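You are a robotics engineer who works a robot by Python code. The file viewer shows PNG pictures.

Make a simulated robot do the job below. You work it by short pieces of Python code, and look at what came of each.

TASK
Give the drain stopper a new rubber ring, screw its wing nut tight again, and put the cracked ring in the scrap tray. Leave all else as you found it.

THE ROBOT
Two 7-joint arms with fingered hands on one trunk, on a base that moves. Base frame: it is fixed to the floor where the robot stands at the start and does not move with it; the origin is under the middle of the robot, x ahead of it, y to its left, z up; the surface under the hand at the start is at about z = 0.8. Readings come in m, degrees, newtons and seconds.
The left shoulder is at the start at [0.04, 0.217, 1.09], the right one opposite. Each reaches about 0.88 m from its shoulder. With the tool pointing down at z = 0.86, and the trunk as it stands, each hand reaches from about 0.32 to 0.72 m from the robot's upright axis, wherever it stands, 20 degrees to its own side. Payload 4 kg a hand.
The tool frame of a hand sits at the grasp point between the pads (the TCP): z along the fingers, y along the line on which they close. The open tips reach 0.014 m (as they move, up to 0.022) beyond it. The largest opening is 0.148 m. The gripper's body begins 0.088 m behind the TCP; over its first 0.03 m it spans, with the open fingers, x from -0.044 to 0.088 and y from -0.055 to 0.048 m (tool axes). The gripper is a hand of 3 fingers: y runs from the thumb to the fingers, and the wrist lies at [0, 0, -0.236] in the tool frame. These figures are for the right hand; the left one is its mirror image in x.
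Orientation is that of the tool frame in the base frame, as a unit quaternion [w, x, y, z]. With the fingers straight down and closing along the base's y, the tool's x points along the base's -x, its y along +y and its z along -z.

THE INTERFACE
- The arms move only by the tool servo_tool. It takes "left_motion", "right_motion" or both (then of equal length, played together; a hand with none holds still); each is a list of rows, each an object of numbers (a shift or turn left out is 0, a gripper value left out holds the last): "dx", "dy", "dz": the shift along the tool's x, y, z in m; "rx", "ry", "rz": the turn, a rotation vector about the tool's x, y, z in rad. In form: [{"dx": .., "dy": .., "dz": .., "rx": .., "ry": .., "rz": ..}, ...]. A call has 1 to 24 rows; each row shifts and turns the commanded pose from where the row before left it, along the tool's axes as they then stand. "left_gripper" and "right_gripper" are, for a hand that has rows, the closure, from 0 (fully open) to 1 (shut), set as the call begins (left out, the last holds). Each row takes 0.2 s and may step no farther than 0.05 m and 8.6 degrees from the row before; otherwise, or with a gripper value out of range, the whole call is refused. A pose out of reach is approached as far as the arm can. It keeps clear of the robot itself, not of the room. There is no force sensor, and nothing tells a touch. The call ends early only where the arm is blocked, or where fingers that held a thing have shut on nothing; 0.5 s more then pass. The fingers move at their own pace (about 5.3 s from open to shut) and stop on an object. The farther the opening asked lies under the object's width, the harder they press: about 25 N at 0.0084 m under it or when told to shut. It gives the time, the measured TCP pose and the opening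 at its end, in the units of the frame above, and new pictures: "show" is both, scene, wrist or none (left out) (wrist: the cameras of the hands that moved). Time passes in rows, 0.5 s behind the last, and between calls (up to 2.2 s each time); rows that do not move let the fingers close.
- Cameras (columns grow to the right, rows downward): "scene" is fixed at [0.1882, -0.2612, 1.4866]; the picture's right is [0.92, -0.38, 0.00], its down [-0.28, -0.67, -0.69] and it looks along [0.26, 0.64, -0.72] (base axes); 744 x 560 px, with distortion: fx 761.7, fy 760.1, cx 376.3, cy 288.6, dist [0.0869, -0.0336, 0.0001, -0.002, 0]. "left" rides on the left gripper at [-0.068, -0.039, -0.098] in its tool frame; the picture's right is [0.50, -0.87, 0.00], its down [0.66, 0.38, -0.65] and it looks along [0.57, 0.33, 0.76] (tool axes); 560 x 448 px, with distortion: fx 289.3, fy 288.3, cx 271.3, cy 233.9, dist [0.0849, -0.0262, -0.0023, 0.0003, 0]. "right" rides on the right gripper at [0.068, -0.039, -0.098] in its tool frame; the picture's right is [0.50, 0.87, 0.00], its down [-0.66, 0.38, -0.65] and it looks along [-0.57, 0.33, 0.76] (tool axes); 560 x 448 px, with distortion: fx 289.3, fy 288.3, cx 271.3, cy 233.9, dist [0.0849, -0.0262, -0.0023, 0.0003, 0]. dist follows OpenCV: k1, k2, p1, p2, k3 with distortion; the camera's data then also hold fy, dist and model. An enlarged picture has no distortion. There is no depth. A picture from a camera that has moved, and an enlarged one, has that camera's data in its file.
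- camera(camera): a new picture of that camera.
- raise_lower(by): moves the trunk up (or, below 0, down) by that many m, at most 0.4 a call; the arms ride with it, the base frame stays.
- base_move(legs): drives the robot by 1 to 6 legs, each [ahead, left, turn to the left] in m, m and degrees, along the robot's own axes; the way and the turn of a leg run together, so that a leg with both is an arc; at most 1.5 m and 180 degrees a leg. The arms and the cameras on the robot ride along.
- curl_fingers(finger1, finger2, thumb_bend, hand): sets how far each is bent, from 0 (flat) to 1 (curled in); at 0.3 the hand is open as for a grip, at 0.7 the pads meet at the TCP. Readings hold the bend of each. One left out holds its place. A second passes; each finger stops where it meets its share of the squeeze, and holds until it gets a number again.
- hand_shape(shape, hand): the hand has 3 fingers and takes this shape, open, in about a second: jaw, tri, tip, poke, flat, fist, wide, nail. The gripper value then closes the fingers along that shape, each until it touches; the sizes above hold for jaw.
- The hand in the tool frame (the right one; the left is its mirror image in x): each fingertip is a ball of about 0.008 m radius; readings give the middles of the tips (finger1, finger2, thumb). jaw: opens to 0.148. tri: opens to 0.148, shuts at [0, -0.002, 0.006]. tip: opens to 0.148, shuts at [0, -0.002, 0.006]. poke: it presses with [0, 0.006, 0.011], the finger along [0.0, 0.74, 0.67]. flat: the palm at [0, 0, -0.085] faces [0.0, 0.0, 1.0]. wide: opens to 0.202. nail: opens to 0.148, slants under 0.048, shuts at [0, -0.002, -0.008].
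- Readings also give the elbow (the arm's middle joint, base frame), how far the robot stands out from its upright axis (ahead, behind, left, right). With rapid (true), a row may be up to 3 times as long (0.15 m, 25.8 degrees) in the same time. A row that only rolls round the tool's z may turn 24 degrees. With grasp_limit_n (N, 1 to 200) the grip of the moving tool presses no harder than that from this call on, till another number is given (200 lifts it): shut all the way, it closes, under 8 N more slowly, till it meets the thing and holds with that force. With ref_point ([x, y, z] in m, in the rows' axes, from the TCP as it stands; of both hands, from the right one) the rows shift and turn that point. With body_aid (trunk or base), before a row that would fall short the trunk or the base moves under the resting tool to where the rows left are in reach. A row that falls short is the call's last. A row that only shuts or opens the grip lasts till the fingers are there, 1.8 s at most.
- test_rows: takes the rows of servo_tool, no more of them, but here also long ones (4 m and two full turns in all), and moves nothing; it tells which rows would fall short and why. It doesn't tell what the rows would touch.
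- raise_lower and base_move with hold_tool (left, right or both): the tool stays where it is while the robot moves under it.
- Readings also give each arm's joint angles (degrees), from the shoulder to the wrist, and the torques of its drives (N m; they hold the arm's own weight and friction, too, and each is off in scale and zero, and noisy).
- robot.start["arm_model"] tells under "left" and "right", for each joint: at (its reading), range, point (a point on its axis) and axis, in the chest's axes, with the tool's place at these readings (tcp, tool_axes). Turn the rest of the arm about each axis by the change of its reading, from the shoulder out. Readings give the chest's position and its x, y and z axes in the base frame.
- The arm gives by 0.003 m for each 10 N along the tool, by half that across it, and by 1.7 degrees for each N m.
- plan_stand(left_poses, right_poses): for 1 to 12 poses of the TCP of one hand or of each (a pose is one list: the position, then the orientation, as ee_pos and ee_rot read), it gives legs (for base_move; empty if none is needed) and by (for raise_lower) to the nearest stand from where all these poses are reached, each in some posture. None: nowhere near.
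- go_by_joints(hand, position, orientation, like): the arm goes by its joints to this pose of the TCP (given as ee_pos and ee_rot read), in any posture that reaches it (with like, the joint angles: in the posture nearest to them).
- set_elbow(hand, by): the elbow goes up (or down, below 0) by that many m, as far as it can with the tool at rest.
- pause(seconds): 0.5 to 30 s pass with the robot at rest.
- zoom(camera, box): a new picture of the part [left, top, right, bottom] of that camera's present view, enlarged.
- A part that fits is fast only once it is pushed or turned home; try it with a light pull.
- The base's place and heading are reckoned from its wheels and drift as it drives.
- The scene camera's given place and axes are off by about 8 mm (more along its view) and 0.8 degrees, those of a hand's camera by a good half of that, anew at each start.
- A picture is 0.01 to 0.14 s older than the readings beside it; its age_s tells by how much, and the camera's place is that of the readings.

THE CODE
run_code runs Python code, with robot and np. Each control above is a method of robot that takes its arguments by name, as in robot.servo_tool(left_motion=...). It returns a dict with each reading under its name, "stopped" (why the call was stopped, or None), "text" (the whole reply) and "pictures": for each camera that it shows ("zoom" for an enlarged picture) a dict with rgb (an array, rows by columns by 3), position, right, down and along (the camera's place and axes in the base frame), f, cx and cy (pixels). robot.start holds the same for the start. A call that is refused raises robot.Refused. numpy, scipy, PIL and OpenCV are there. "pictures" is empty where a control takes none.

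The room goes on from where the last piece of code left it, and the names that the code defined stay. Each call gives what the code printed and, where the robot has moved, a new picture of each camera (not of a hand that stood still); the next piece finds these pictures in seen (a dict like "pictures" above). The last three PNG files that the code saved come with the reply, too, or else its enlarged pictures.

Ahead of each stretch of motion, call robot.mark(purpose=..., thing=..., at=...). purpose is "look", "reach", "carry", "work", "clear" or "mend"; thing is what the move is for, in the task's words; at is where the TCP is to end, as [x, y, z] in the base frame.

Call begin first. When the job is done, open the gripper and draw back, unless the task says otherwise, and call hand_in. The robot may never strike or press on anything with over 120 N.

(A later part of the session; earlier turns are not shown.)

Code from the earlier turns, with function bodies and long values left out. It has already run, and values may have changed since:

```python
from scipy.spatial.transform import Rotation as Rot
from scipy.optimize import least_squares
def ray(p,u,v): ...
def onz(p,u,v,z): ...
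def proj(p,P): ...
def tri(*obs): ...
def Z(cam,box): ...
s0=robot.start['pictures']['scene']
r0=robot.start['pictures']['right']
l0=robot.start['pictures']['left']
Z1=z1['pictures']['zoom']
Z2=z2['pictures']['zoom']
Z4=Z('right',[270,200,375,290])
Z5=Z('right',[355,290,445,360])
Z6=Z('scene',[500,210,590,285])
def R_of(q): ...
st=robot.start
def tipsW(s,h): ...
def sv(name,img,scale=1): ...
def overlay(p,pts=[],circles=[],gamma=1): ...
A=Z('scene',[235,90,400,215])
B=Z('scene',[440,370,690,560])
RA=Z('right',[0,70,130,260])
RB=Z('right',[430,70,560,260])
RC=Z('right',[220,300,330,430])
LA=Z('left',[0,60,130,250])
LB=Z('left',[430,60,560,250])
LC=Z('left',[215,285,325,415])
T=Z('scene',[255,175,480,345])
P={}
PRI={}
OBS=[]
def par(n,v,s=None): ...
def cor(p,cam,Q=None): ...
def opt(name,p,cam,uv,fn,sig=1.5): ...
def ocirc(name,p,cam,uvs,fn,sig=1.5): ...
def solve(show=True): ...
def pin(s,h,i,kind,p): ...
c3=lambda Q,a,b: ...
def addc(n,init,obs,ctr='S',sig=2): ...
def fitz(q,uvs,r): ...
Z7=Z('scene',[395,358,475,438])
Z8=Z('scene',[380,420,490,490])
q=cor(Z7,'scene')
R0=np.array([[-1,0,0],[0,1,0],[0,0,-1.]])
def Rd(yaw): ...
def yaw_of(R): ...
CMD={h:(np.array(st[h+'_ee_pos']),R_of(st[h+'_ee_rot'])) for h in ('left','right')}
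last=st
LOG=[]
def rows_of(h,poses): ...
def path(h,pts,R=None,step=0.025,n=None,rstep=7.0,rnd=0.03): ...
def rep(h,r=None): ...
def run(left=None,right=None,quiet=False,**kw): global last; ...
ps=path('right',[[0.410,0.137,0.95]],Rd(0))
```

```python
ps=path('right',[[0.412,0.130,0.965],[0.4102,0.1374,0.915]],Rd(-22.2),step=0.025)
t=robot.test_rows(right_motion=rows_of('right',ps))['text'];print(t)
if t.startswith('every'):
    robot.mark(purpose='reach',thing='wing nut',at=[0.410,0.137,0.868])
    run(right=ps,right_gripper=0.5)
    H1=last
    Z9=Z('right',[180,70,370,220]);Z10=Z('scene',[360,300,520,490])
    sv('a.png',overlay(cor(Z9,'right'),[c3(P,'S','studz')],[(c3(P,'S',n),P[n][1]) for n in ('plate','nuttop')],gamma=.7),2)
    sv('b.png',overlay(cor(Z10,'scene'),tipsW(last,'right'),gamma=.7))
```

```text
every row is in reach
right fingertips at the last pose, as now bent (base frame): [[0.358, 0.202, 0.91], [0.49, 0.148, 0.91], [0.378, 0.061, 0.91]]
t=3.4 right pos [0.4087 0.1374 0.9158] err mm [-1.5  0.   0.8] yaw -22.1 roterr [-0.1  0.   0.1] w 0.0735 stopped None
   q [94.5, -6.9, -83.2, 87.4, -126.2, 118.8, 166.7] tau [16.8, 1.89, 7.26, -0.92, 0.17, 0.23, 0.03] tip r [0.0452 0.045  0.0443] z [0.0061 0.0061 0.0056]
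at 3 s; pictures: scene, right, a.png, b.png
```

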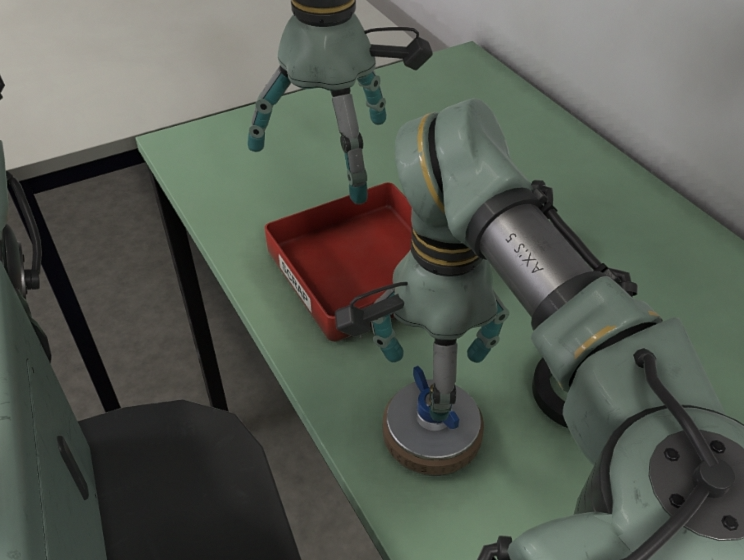

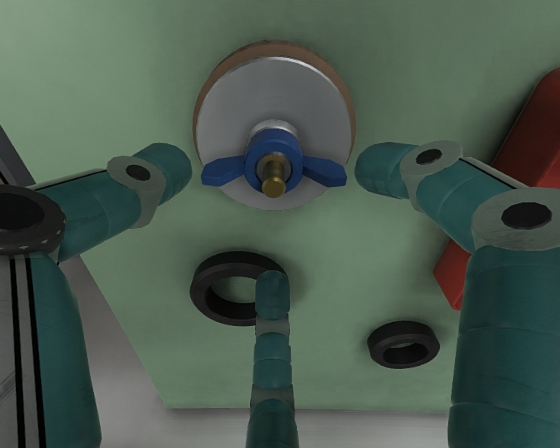

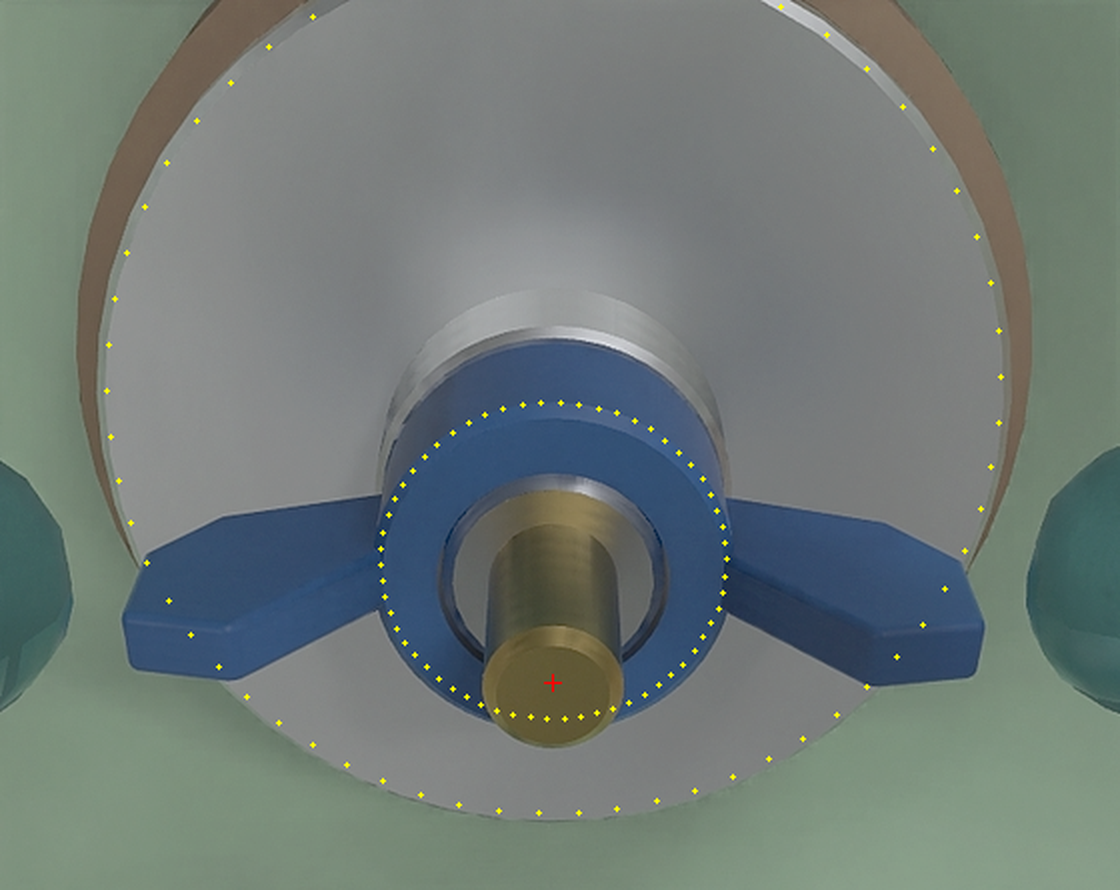

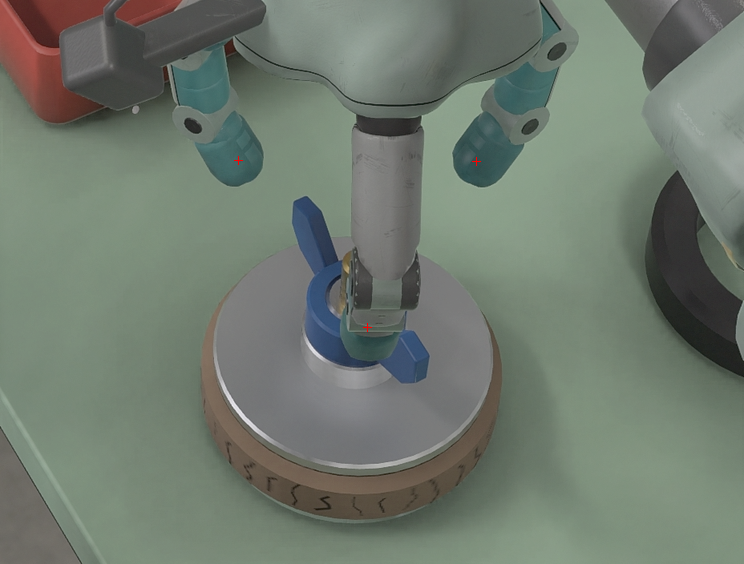

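```python
h2=lambda L:[(u/2,v/2) for u,v in L]
opt('stud9',Z9,'right',(553/2,693/2),lambda Q:c3(Q,'S','studz'))
addc('plate',None,[(Z9,'right',h2([(107,390),(165,150),(310,15),(790,10),(935,140),(1003,380),(975,530),(860,695),(700,793),(550,821),(400,792),(250,707)]))])
addc('nuttop',None,[(Z9,'right',h2([(553,412),(440,452),(384,560),(430,680),(675,680),(722,560),(668,452)]))])
addc('nutbot',None,[(Z9,'right',h2([(553,338),(460,361),(400,425),(650,363),(708,428)]))])
addc('colbot',None,[(Z9,'right',h2([(553,287),(460,311),(405,370),(650,312),(705,370)]))])
Z11=Z('right',[175,240,305,335]);Z12=Z('right',[355,310,450,380])
solve()
sv('a.png',overlay(cor(Z11,'right'),[],[(c3(P,'bg',n),P[n][1]) for n in ('bgi','bgo')]+[(c3(P,'bg','tz'),P['bgb'][0])],gamma=.6),2)
sv('b.png',overlay(cor(Z12,'right'),[],[(c3(P,'sm','smi'),P['smi'][1]),(c3(P,'sm','tz'),P['smb'][0])],gamma=.6),2)
print(last['text'])
```

```text
scene [ 0.019  -0.0054 -0.0096 -0.0028  0.0035 -0.0011] +- [0.0028 0.0023 0.0018 0.0018 0.0022 0.0016]
left [-0.0086  0.0031 -0.0004 -0.0005  0.0049 -0.0014] +- [0.0044 0.0049 0.0039 0.0008 0.0008 0.0008]
right [ 0.006  -0.0015 -0.001  -0.0004 -0.      0.0048] +- [0.0029 0.0026 0.002  0.0005 0.0006 0.0008]
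pinD [-0.0036 -0.0217  0.0082] +- [0.0004 0.0008 0.0005]
pinM [-0.015  -0.0531  0.008 ] +- [0.0006 0.0012 0.0013]
tz [0.8034] +- [0.0029]
S [0.4107 0.1374] +- [0.0005 0.0004]
studz [0.8844] +- [0.0008]
plate [0.837  0.0471] +- [0.0009 0.0002]
sm [0.6613 0.3385] +- [0.0024 0.0026]
smi [0.8263 0.0278] +- [0.0028 0.0002]
smb [0.0269] +- [0.001]
bg [0.5836 0.1261] +- [0.002  0.0016]
bgi [0.8256 0.0362] +- [0.003  0.0005]
bgb [0.0358] +- [0.0006]
bgo [0.8221 0.0515] +- [0.0031 0.0006]
trz [0.8448] +- [0.0015]
t1 [0.3331 0.4784] +- [0.0011 0.0017]
t2 [0.5151 0.503 ] +- [0.0013 0.0019]
t3 [0.3565 0.3001] +- [0.001  0.0011]
t4 [0.5382 0.3235] +- [0.0016 0.002 ]
tc [0.2171 0.8004] +- [0.0018 0.0047]
nuttop [0.8641 0.0162] +- [0.0009 0.0001]
nutbot [0.8484 0.0171] +- [0.0012 0.0003]
colbot [0.8379 0.0181] +- [0.0013 0.0004]
oldo [0.8265 0.051 ] +- [0.0016 0.0005]
studr [0.8829 0.0062] +- [0.0012 0.0004]
  res plate [ 0.6  3.7  1.8  0.3 -1.2 -1.9  2.1 -0.1  0.1  0.6  0.6]
time_s: 3.4
left_ee_pos: [0.3973, 0.3947, 1.0053]
left_ee_rot: [-0.001, 0.0, 1.0, 0.0]
left_grip_width: 0.1478
left_shape: jaw
left_bend: [0.3, 0.3, 0.3]
left_fingertips: [[-0.0712, 0.0406, 0.0062], [0.0709, 0.0405, 0.0055], [-0.0001, -0.0824, 0.0062]]
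left_joint angles: [-15.5, 137.9, 6.1, 110.4, -69.4, 75.7, -91.3]
left_joint torques: [9.52, 9.69, 4.18, -4.39, 0.04, 0.04, -0.03]
left_elbow: [0.1436, 0.4584, 1.3433]
right_ee_pos: [0.4087, 0.1374, 0.9158]
right_ee_rot: [0.0, 0.192, 0.981, -0.001]
right_grip_width: 0.0735
right_shape: jaw
right_bend: [0.5, 0.5, 0.5]
right_fingertips: [[0.0392, 0.0225, 0.0061], [-0.0391, 0.0223, 0.0061], [0.0003, -0.0443, 0.0056]]
right_joint angles: [94.5, -6.9, -83.2, 87.4, -126.2, 118.8, 166.7]
right_joint torques: [16.8, 1.89, 7.26, -0.92, 0.17, 0.23, 0.03]
right_elbow: [0.4002, -0.1428, 1.1253]
right joints allow a turn about the tool's z of: [30.0, -340.0]
trunk travel left (down, up): [-0.26, 0.246]
robot x, y, heading: [-0.0048, 0.0006, -0.1]
stands out: [0.492, 0.276, 0.539, 0.276]
chest position: [0.0044, 0.0011, 1.0893]
chest axes: [[1.0, 0.0, -0.0039], [0.0, 1.0, -0.0022], [0.0039, 0.0022, 1.0]]
at 3 s; pictures: a.png, b.png
```

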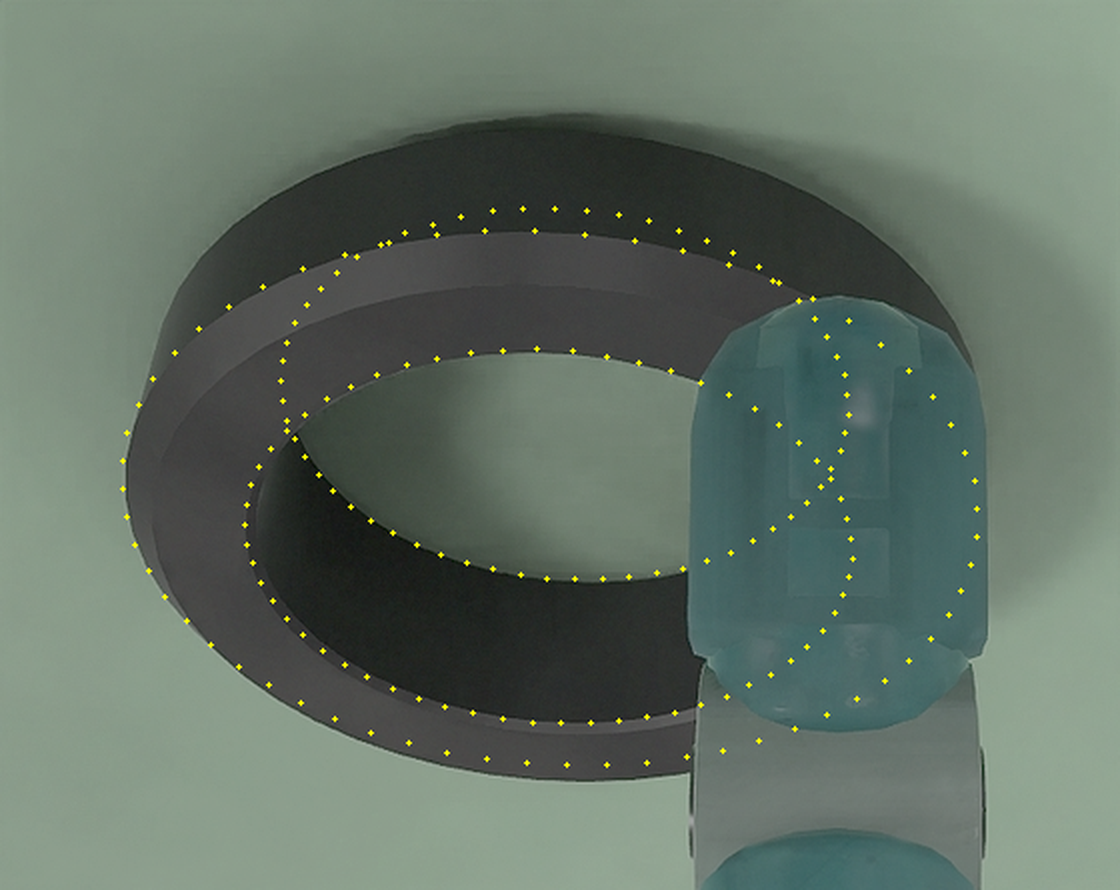

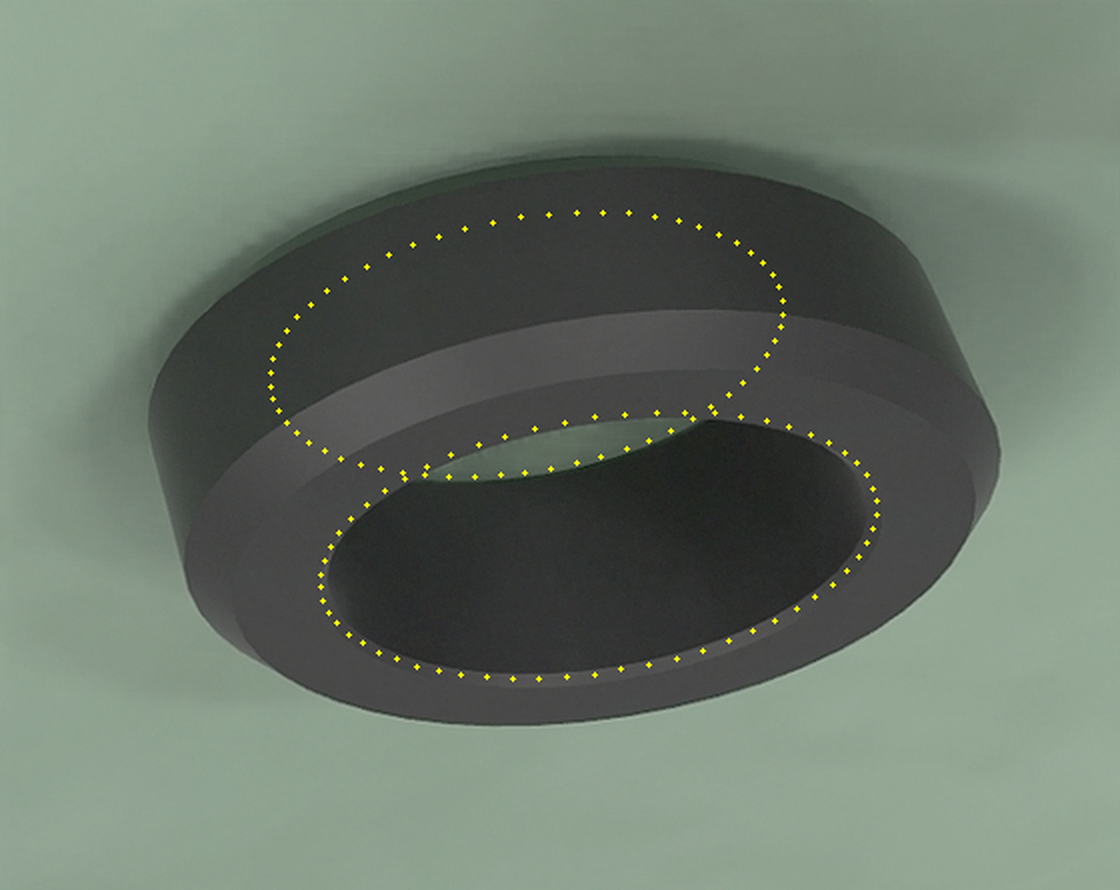

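```python
def sync(h): CMD[h]=(np.array(last[h+'_ee_pos']),CMD[h][1])
def hold(h,n=1): return [CMD[h]]*n
sync('right')
robot.mark(purpose='reach',thing='wing nut',at=[0.4107,0.1374,0.863])
run(right=path('right',[[0.4107,0.1374,0.863]],step=0.014))
G0=last
Za=Z('right',[160,100,390,284])
sv('a.png',overlay(cor(Za,'right'),[c3(P,'S','studz')],[(c3(P,'S',n),P[n][1]) for n in ('plate','nuttop')],gamma=.7),2)
run(right=hold('right'),right_gripper=1.0)
G1=last;print(last['right_fingertips'])
Zb=Z('right',[160,100,390,284]);Zc=Z('scene',[360,350,520,490])
sv('b.png',overlay(cor(Zb,'right'),[c3(P,'S','studz')],[(c3(P,'S',n),P[n][1]) for n in ('plate','nuttop')],gamma=.7),2)
sv('c.png',overlay(Zc,gamma=.7))
```

```text
t=4.9 right pos [0.4102 0.1362 0.8642] err mm [-0.5 -1.2  1.2] yaw -22.3 roterr [-0.1  0.  -0.1] w 0.0735 stopped None
   q [88.9, -6.8, -86.3, 88.0, -129.4, 114.9, 168.8] tau [15.76, 1.62, 7.11, -0.23, 0.04, 0.12, 0.11] tip r [0.0452 0.045  0.0443] z [0.0061 0.0061 0.0056]
t=7.3 right pos [0.411  0.1382 0.863 ] err mm [0.3 0.8 0. ] yaw -22.1 roterr [ 0.  -0.   0.1] w 0.0302 stopped None
   q [88.8, -6.7, -86.4, 88.0, -129.5, 114.7, 168.8] tau [16.52, 0.81, 7.66, -0.06, 0.41, 0.55, 0.04] tip r [0.0228 0.0205 0.0229] z [0.0059 0.0049 0.0059]
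[[0.0198, 0.0113, 0.0059], [-0.0182, 0.0094, 0.0049], [-0.0002, -0.0229, 0.0059]]
at 7 s; pictures: scene, right, a.png, b.png, c.png
```

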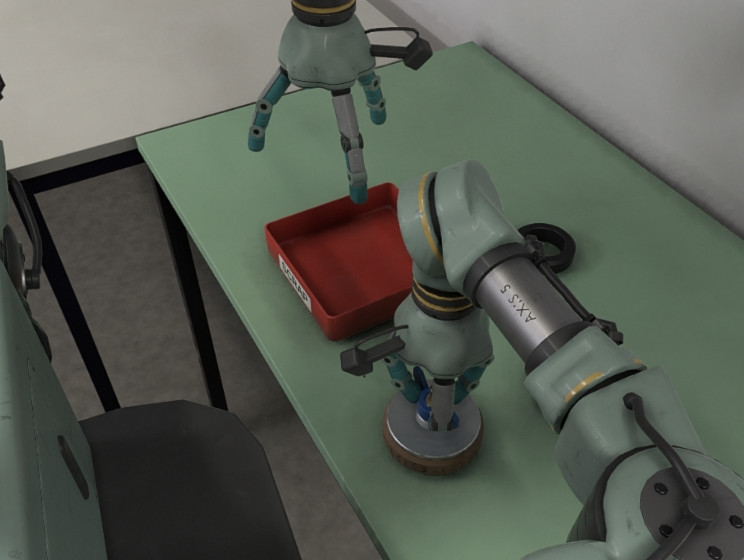

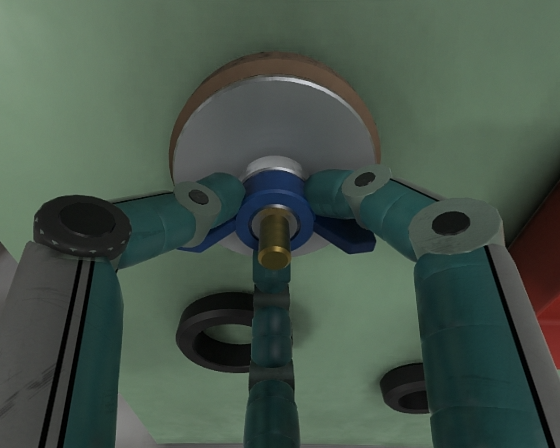

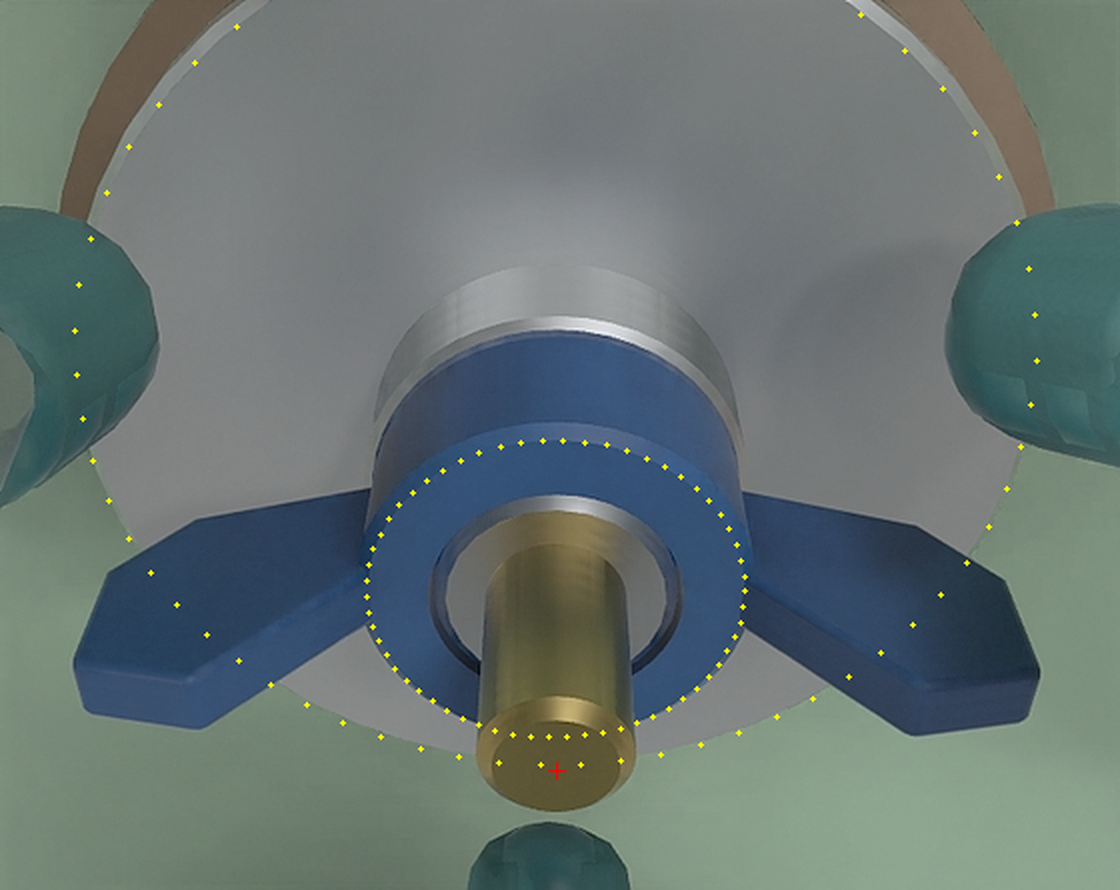

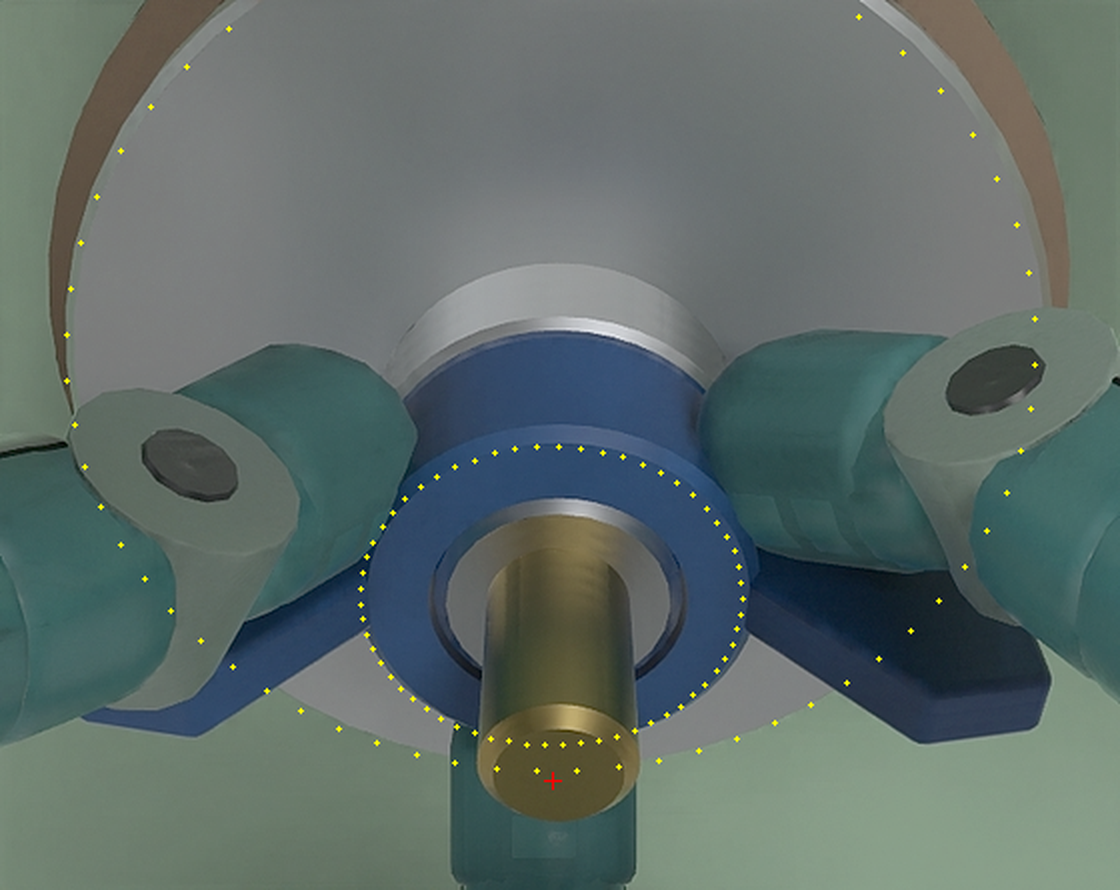

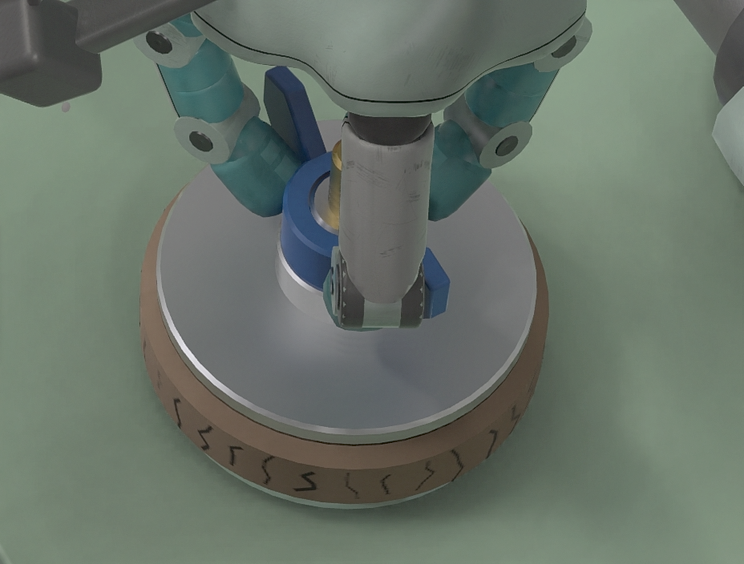

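```python
AM=robot.start['arm_model']
def fk(h,qd):
    m=AM[h];Rr=np.eye(3);t=np.zeros(3);ax=[];pt=[]
    for i in range(7):
        a=Rr@np.array(m['axis'][i]);p=Rr@np.array(m['point'][i])+t;ax.append(a);pt.append(p)
        Ri=Rot.from_rotvec(a/np.linalg.norm(a)*np.radians(qd[i]-m['at'][i])).as_matrix()
        Rr=Ri@Rr;t=Ri@(t-p)+p
    return Rr@np.array(m['tcp'])+t,Rr@np.array(m['tool_axes']).T,np.array(ax),np.array(pt)
def wrench(h,r,ref):
    p,R,ax,pt=fk(h,r[h+'_joint angles']);J=np.c_[np.cross(ax,p-pt),ax]
    dt=np.array(r[h+'_joint torques'])-np.array(ref[h+'_joint torques']);w=1/np.array([.6,.6,.4,.4,.1,.1,.07])
    return np.linalg.lstsq(np.vstack([J*w[:,None],np.diag([0,0,0,3,3,0])]),np.r_[dt*w,np.zeros(6)],rcond=None)[0].round(2)
def twist(h,deg,dz=0,step=15,n=None,xy=None):
    p,R=CMD[h];n=n or int(np.ceil(abs(deg)/step));e=p+[0,0,dz]
    if xy is not None: e[:2]=xy
    return [(p+(e-p)*k/n,Rot.from_euler('z',deg*k/n,degrees=True).as_matrix()@R) for k in range(1,n+1)]
def chain(h,*fs):
    old=CMD[h];out=[]
    for f in fs:
        out+=f();CMD[h]=out[-1]
    CMD[h]=old;return out
robot.mark(purpose='work',thing='wing nut',at=[0.4107,0.1374,0.861])
run(right=chain('right',lambda:twist('right',0,-0.008,n=2),lambda:twist('right',24,n=4)))
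print(wrench('right',last,G0),last['right_fingertips'])
Zd=Z('right',[160,100,390,284]);Ze=Z('scene',[360,350,520,490])
sv('b.png',overlay(Zd,gamma=.7),2);sv('c.png',overlay(Ze,gamma=.7))
```

```text
t=9.2 right pos [0.4111 0.1366 0.8612] err mm [ 0.4 -0.8  6.2] yaw 1.0 roterr [-0.1 -0.2 -0.8] w 0.0311 stopped None
   q [90.7, -6.7, -89.2, 88.0, -125.5, 110.4, 148.0] tau [12.35, -0.35, 3.57, -0.78, 0.38, -0.09, -0.29] tip r [0.0209 0.0224 0.0214] z [0.0038 0.0045 0.0037]
[  0.4    2.42 -10.81  -0.36   0.36   0.38] [[0.0165, 0.0129, 0.0038], [-0.0205, 0.0091, 0.0045], [0.0004, -0.0214, 0.0037]]
at 9 s; pictures: scene, right, b.png, c.png
```

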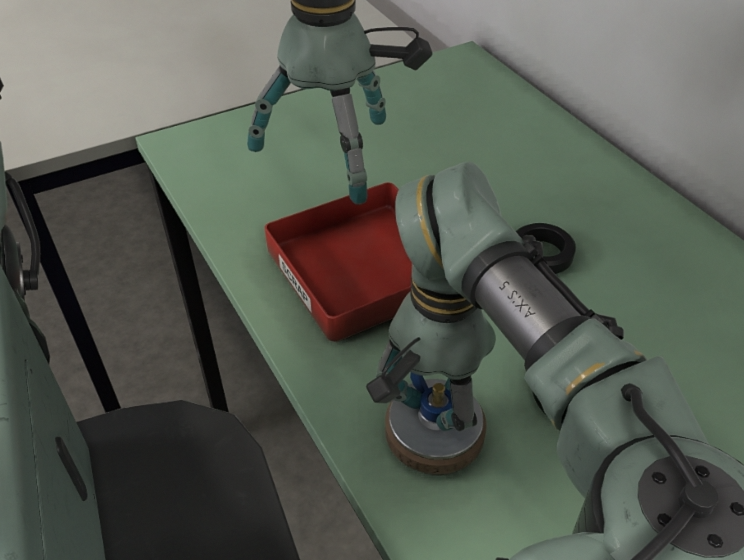

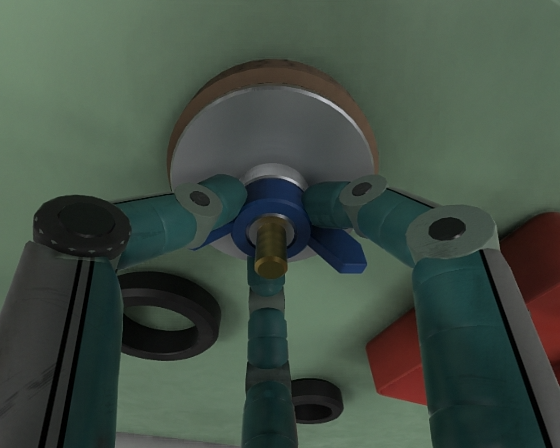

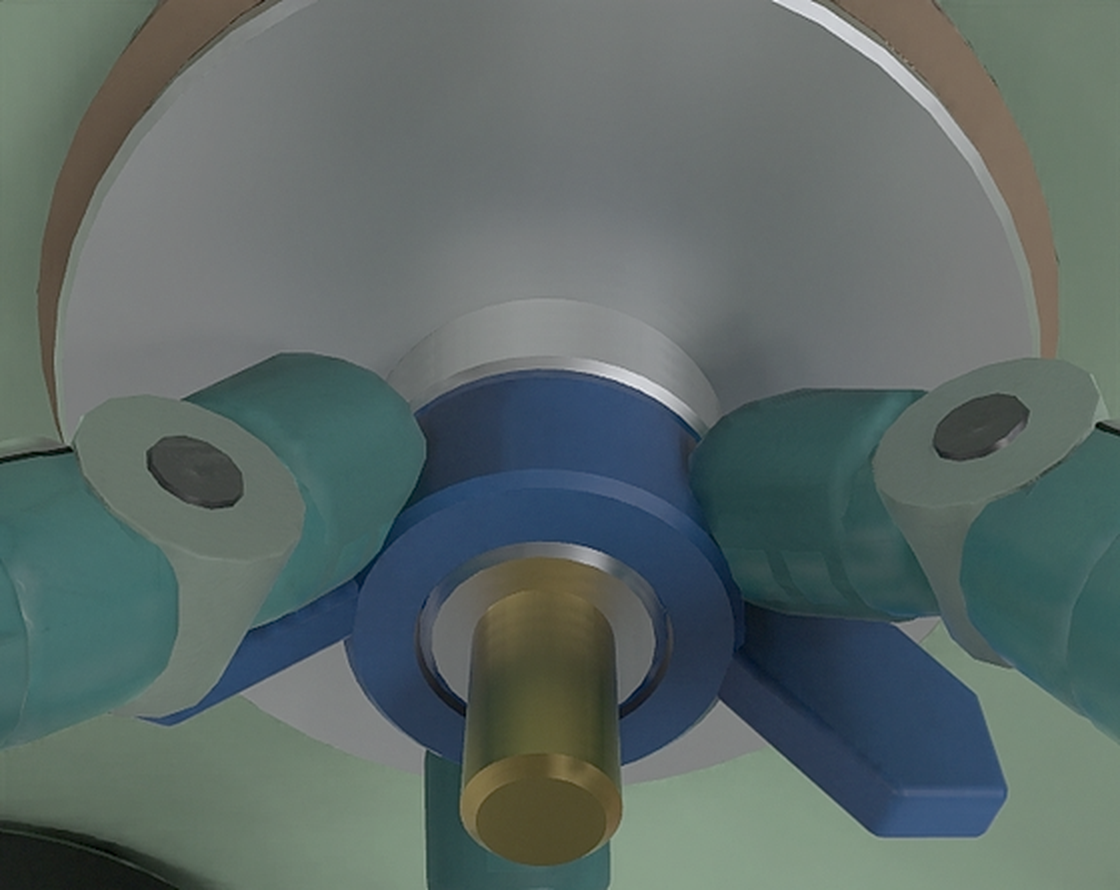

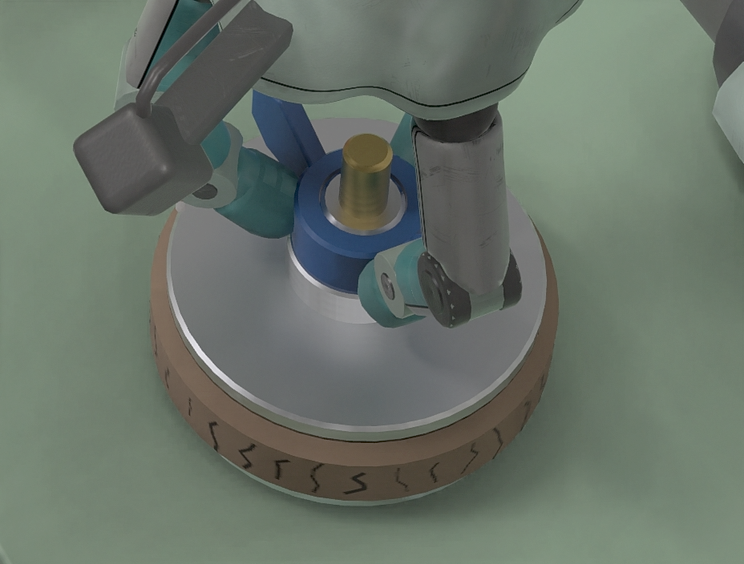

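```python
def az(X,c): return np.degrees(np.arctan2(X[1]-c[1],X[0]-c[0]))
c1=onz(cor(Zb,'right'),557/2,775/2,0.8844);c2=onz(cor(Zd,'right'),541/2,821/2,0.8844);print(c1,c2,onz(cor(Ze,'scene'),367,151,0.8844))
print('wing',az(onz(cor(Zb,'right'),990/2,716/2,0.8765),c1),az(onz(cor(Zd,'right'),940/2,814/2,0.8765),c2))
print('crack',az(onz(cor(Zc,'scene'),305,482,0.8175),c1),az(onz(cor(Ze,'scene'),357,484,0.8175),c2))
print(last['text'])
```

```text
[0.41   0.1378 0.8844] [0.4122 0.1365 0.8844] [0.4131 0.137  0.8844]
wing 95.46330781938164 107.63697002943721
crack -124.17843315521779 -112.69415396474388
time_s: 9.2
left_ee_pos: [0.397, 0.3946, 1.0055]
left_ee_rot: [-0.001, 0.0, 1.0, 0.0]
left_grip_width: 0.1478
left_shape: jaw
left_bend: [0.3, 0.3, 0.3]
left_fingertips: [[-0.0712, 0.0406, 0.0062], [0.0709, 0.0405, 0.0055], [-0.0001, -0.0824, 0.0062]]
left_joint angles: [-15.7, 137.9, 6.2, 110.2, -69.4, 75.7, -91.4]
left_joint torques: [9.69, 9.73, 4.59, -3.61, 0.02, 0.06, -0.07]
left_elbow: [0.1426, 0.4624, 1.3452]
right_ee_pos: [0.4111, 0.1366, 0.8612]
right_ee_rot: [0.002, -0.009, 1.0, -0.001]
right_grip_width: 0.0311
right_shape: jaw
right_bend: [0.64, 0.62, 0.62]
right_fingertips: [[0.0165, 0.0129, 0.0038], [-0.0205, 0.0091, 0.0045], [0.0004, -0.0214, 0.0037]]
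right_joint angles: [90.7, -6.7, -89.2, 88.0, -125.5, 110.4, 148.0]
right_joint torques: [12.35, -0.35, 3.57, -0.78, 0.38, -0.09, -0.29]
right_elbow: [0.3999, -0.144, 1.0956]
right joints allow a turn about the tool's z of: [50.0, -320.0]
trunk travel left (down, up): [-0.26, 0.246]
robot x, y, heading: [-0.0048, 0.0006, -0.1]
stands out: [0.492, 0.276, 0.538, 0.276]
chest position: [0.0034, 0.0018, 1.0915]
chest axes: [[1.0, -0.0001, -0.003], [0.0001, 1.0, -0.0017], [0.003, 0.0017, 1.0]]
at 9 s; pictures: none, as the robot has not moved
```

```python
robot.mark(purpose='work',thing='wing nut',at=[0.411,0.137,0.859])
run(right=chain('right',lambda:twist('right',0,-0.009,n=2,xy=[0.411,0.137]),lambda:twist('right',18,n=3)))
print(wrench('right',last,G0),last['right_fingertips'],last['chest position'],last['chest axes'])
Zf=Z('right',[160,100,390,284]);Zg=Z('scene',[360,350,520,490])
sv('b.png',overlay(Zf,gamma=.7),2);sv('c.png',overlay(Zg,gamma=.7))
```

```text
t=10.8 right pos [0.4089 0.136  0.8585] err mm [-2.1 -1.  12.5] yaw 18.9 roterr [ 0.2 -1.  -0.9] w 0.0331 stopped None
   q [92.0, -6.7, -91.4, 88.4, -123.1, 107.1, 132.1] tau [7.2, -0.28, -0.3, -1.41, -0.1, -0.93, -0.33] tip r [0.0179 0.0271 0.0201] z [0.002  0.0052 0.0033]
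[  3.49   5.24 -25.97  -0.2    0.56   0.42] [[0.01, 0.0149, 0.002], [-0.0262, 0.007, 0.0052], [-0.0001, -0.0201, 0.0033]] [0.0015, 0.0008, 1.0886] [[1.0, -0.0001, -0.0012], [0.0001, 1.0, -0.0006], [0.0012, 0.0006, 1.0]]
at 11 s; pictures: scene, right, b.png, c.png
```

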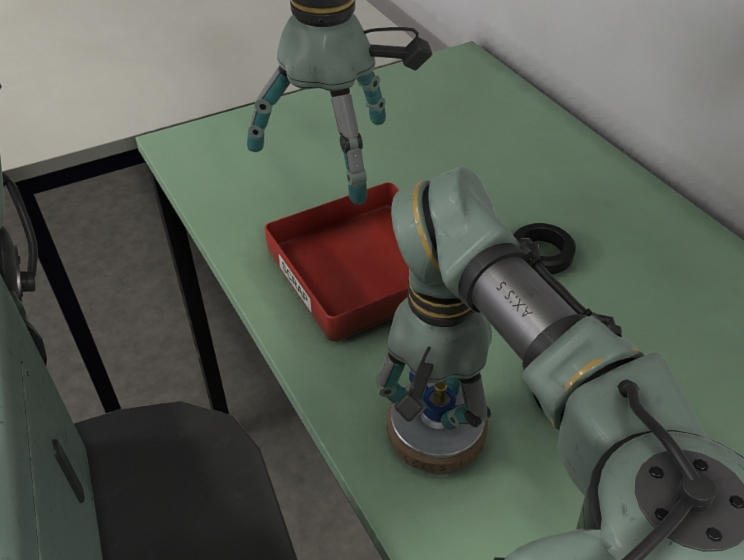

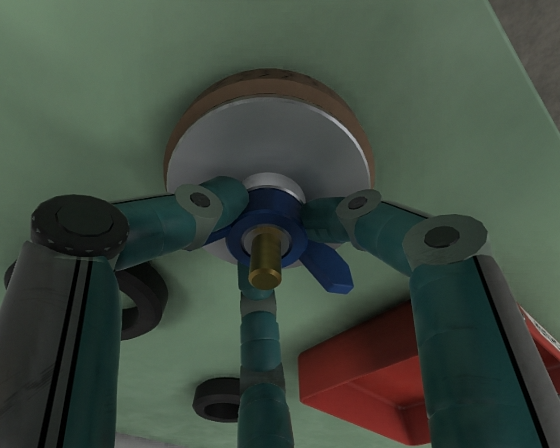

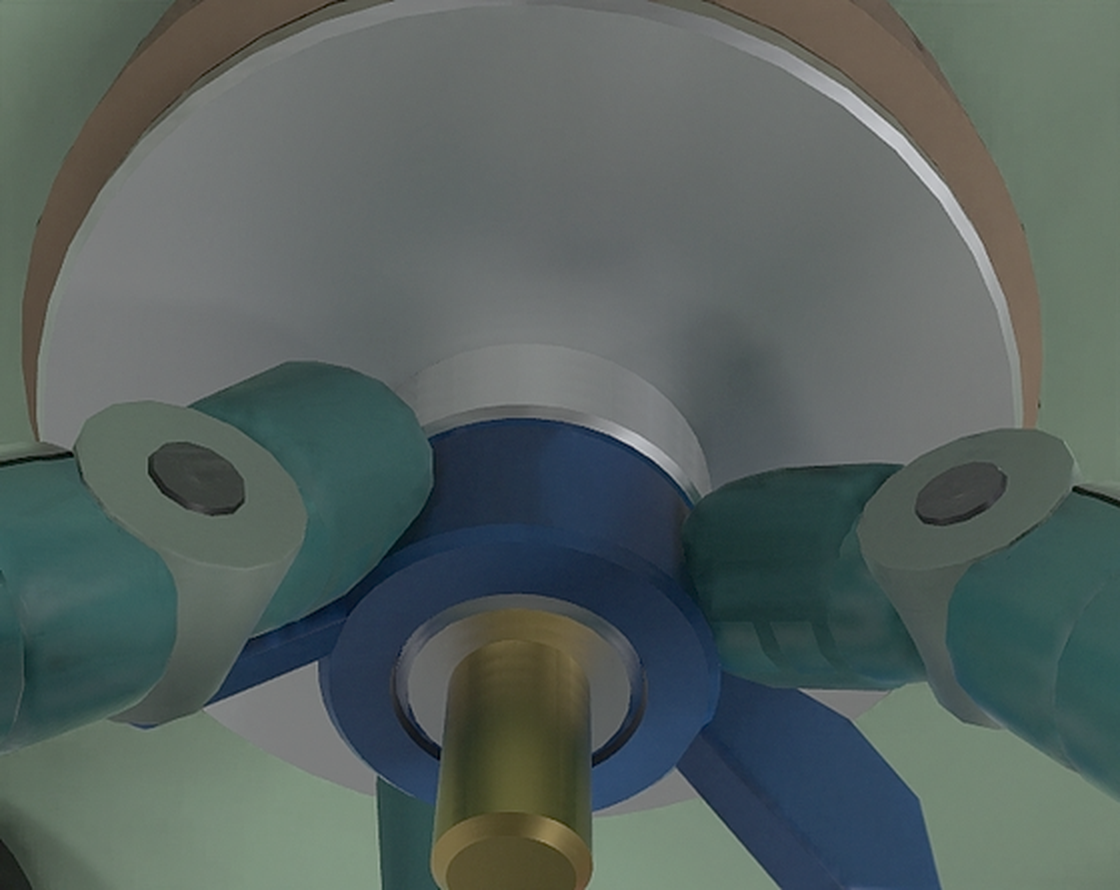

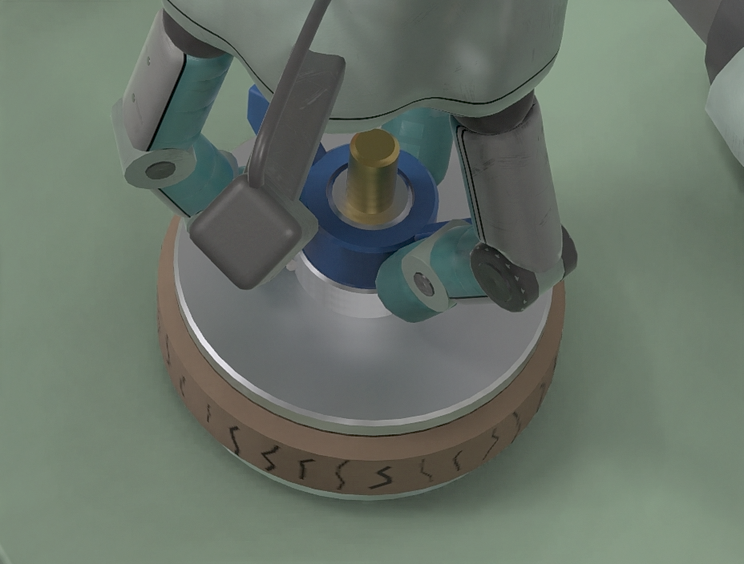

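```python
Zh=Z('right',[190,160,380,312]);sv('b.png',overlay(Zh,gamma=.6),2)
print(last['text'])
```

```text
time_s: 10.8
left_ee_pos: [0.3966, 0.3933, 1.0038]
left_ee_rot: [0.0, 0.0, 1.0, 0.0]
left_grip_width: 0.1478
left_shape: jaw
left_bend: [0.3, 0.3, 0.3]
left_fingertips: [[-0.0712, 0.0406, 0.0062], [0.0709, 0.0405, 0.0055], [-0.0001, -0.0824, 0.0062]]
left_joint angles: [-15.9, 137.9, 6.2, 109.9, -69.3, 75.7, -91.5]
left_joint torques: [9.83, 9.91, 4.1, -3.7, -0.04, 0.07, -0.03]
left_elbow: [0.1437, 0.4616, 1.3471]
right_ee_pos: [0.4089, 0.136, 0.8585]
right_ee_rot: [0.009, -0.164, 0.986, 0.0]
right_grip_width: 0.0331
right_shape: jaw
right_bend: [0.67, 0.61, 0.61]
right_fingertips: [[0.01, 0.0149, 0.002], [-0.0262, 0.007, 0.0052], [-0.0001, -0.0201, 0.0033]]
right_joint angles: [92.0, -6.7, -91.4, 88.4, -123.1, 107.1, 132.1]
right_joint torques: [7.2, -0.28, -0.3, -1.41, -0.1, -0.93, -0.33]
right_elbow: [0.3964, -0.146, 1.0986]
right joints allow a turn about the tool's z of: [60.0, -310.0]
trunk travel left (down, up): [-0.26, 0.246]
robot x, y, heading: [-0.0049, 0.0006, -0.1]
stands out: [0.491, 0.276, 0.537, 0.277]
chest position: [0.0015, 0.0008, 1.0886]
chest axes: [[1.0, -0.0001, -0.0012], [0.0001, 1.0, -0.0006], [0.0012, 0.0006, 1.0]]
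at 11 s; pictures: b.png
```

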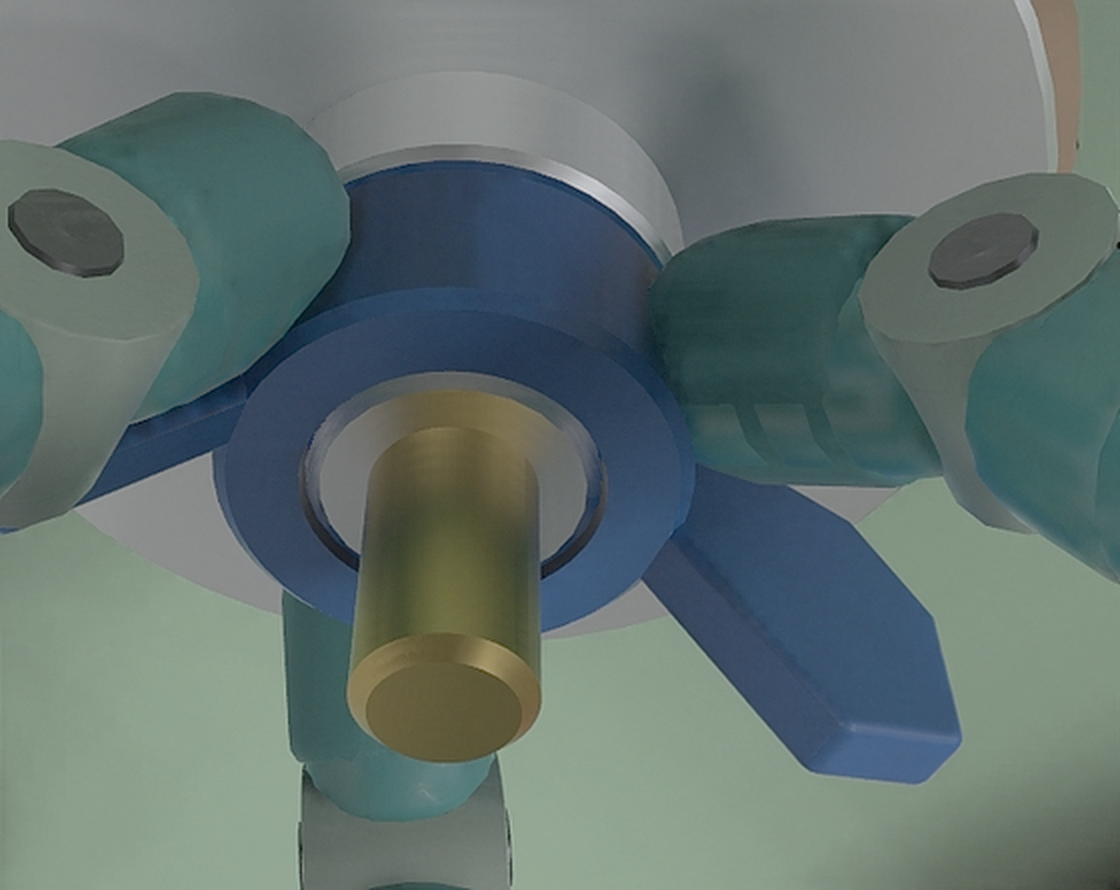

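```python
c4=onz(cor(Zh,'right'),444/2,711/2,0.8844);print(c4,onz(cor(Zg,'scene'),374,146,0.8844))
print('wing',az(onz(cor(Zh,'right'),884/2,753/2,0.8765),c4))
for p,s,c in [(Z1,(376,153),(327,482)),(Ze,(367,151),(357,484)),(Zg,(374,146),(381,477))]:
    q=cor(p,'scene');print('crack',az(onz(q,*c,0.8175),onz(q,*s,0.8844)))
print('wing0',az(onz(cor(Z9,'right'),925/2,657/2,0.8765),onz(cor(Z9,'right'),553/2,693/2,0.8844)))
```

```text
[0.4158 0.1386 0.8844] [0.4153 0.1378 0.8844]
wing 114.9058804677036
crack -124.19089011752044
crack -113.38776764422546
crack -108.62048832042822
wing0 96.08440875976056
at 11 s; pictures: none, as the robot has not moved
```

```python
def orbit(h,deg,c,dz=0,step=7.5,n=None):
    p,R=CMD[h];n=n or int(np.ceil(abs(deg)/step));c=np.array([c[0],c[1],p[2]]);out=[]
    for k in range(1,n+1):
        M=Rot.from_euler('z',deg*k/n,degrees=True).as_matrix();out.append((c+M@(p-c)+[0,0,dz*k/n],M@R))
    return out
robot.mark(purpose='work',thing='wing nut',at=[0.411,0.135,0.859])
run(right=orbit('right',18,[0.4165,0.1385]))
print(wrench('right',last,G0),last['right_fingertips'])
Zf=Z('right',[180,160,370,312]);Zg=Z('scene',[360,350,520,490])
sv('b.png',overlay(Zf,gamma=.6),2);sv('c.png',overlay(Zg,gamma=.7))
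```

```text
t=12.0 right pos [0.4111 0.1344 0.8591] err mm [-0.6 -1.  13.1] yaw 37.1 roterr [ 0.5 -1.2 -0.7] w 0.0331 stopped None
   q [93.6, -6.3, -93.2, 88.8, -120.3, 104.0, 115.3] tau [6.29, 0.02, -1.14, -0.56, 0.38, -0.24, -0.2] tip r [0.0173 0.0271 0.0201] z [0.002  0.0052 0.0033]
[  1.54   2.5  -27.09  -0.12   0.5    0.3 ] [[0.0087, 0.0149, 0.002], [-0.0262, 0.007, 0.0052], [-0.0001, -0.0201, 0.0033]]
at 12 s; pictures: scene, right, b.png, c.png
```

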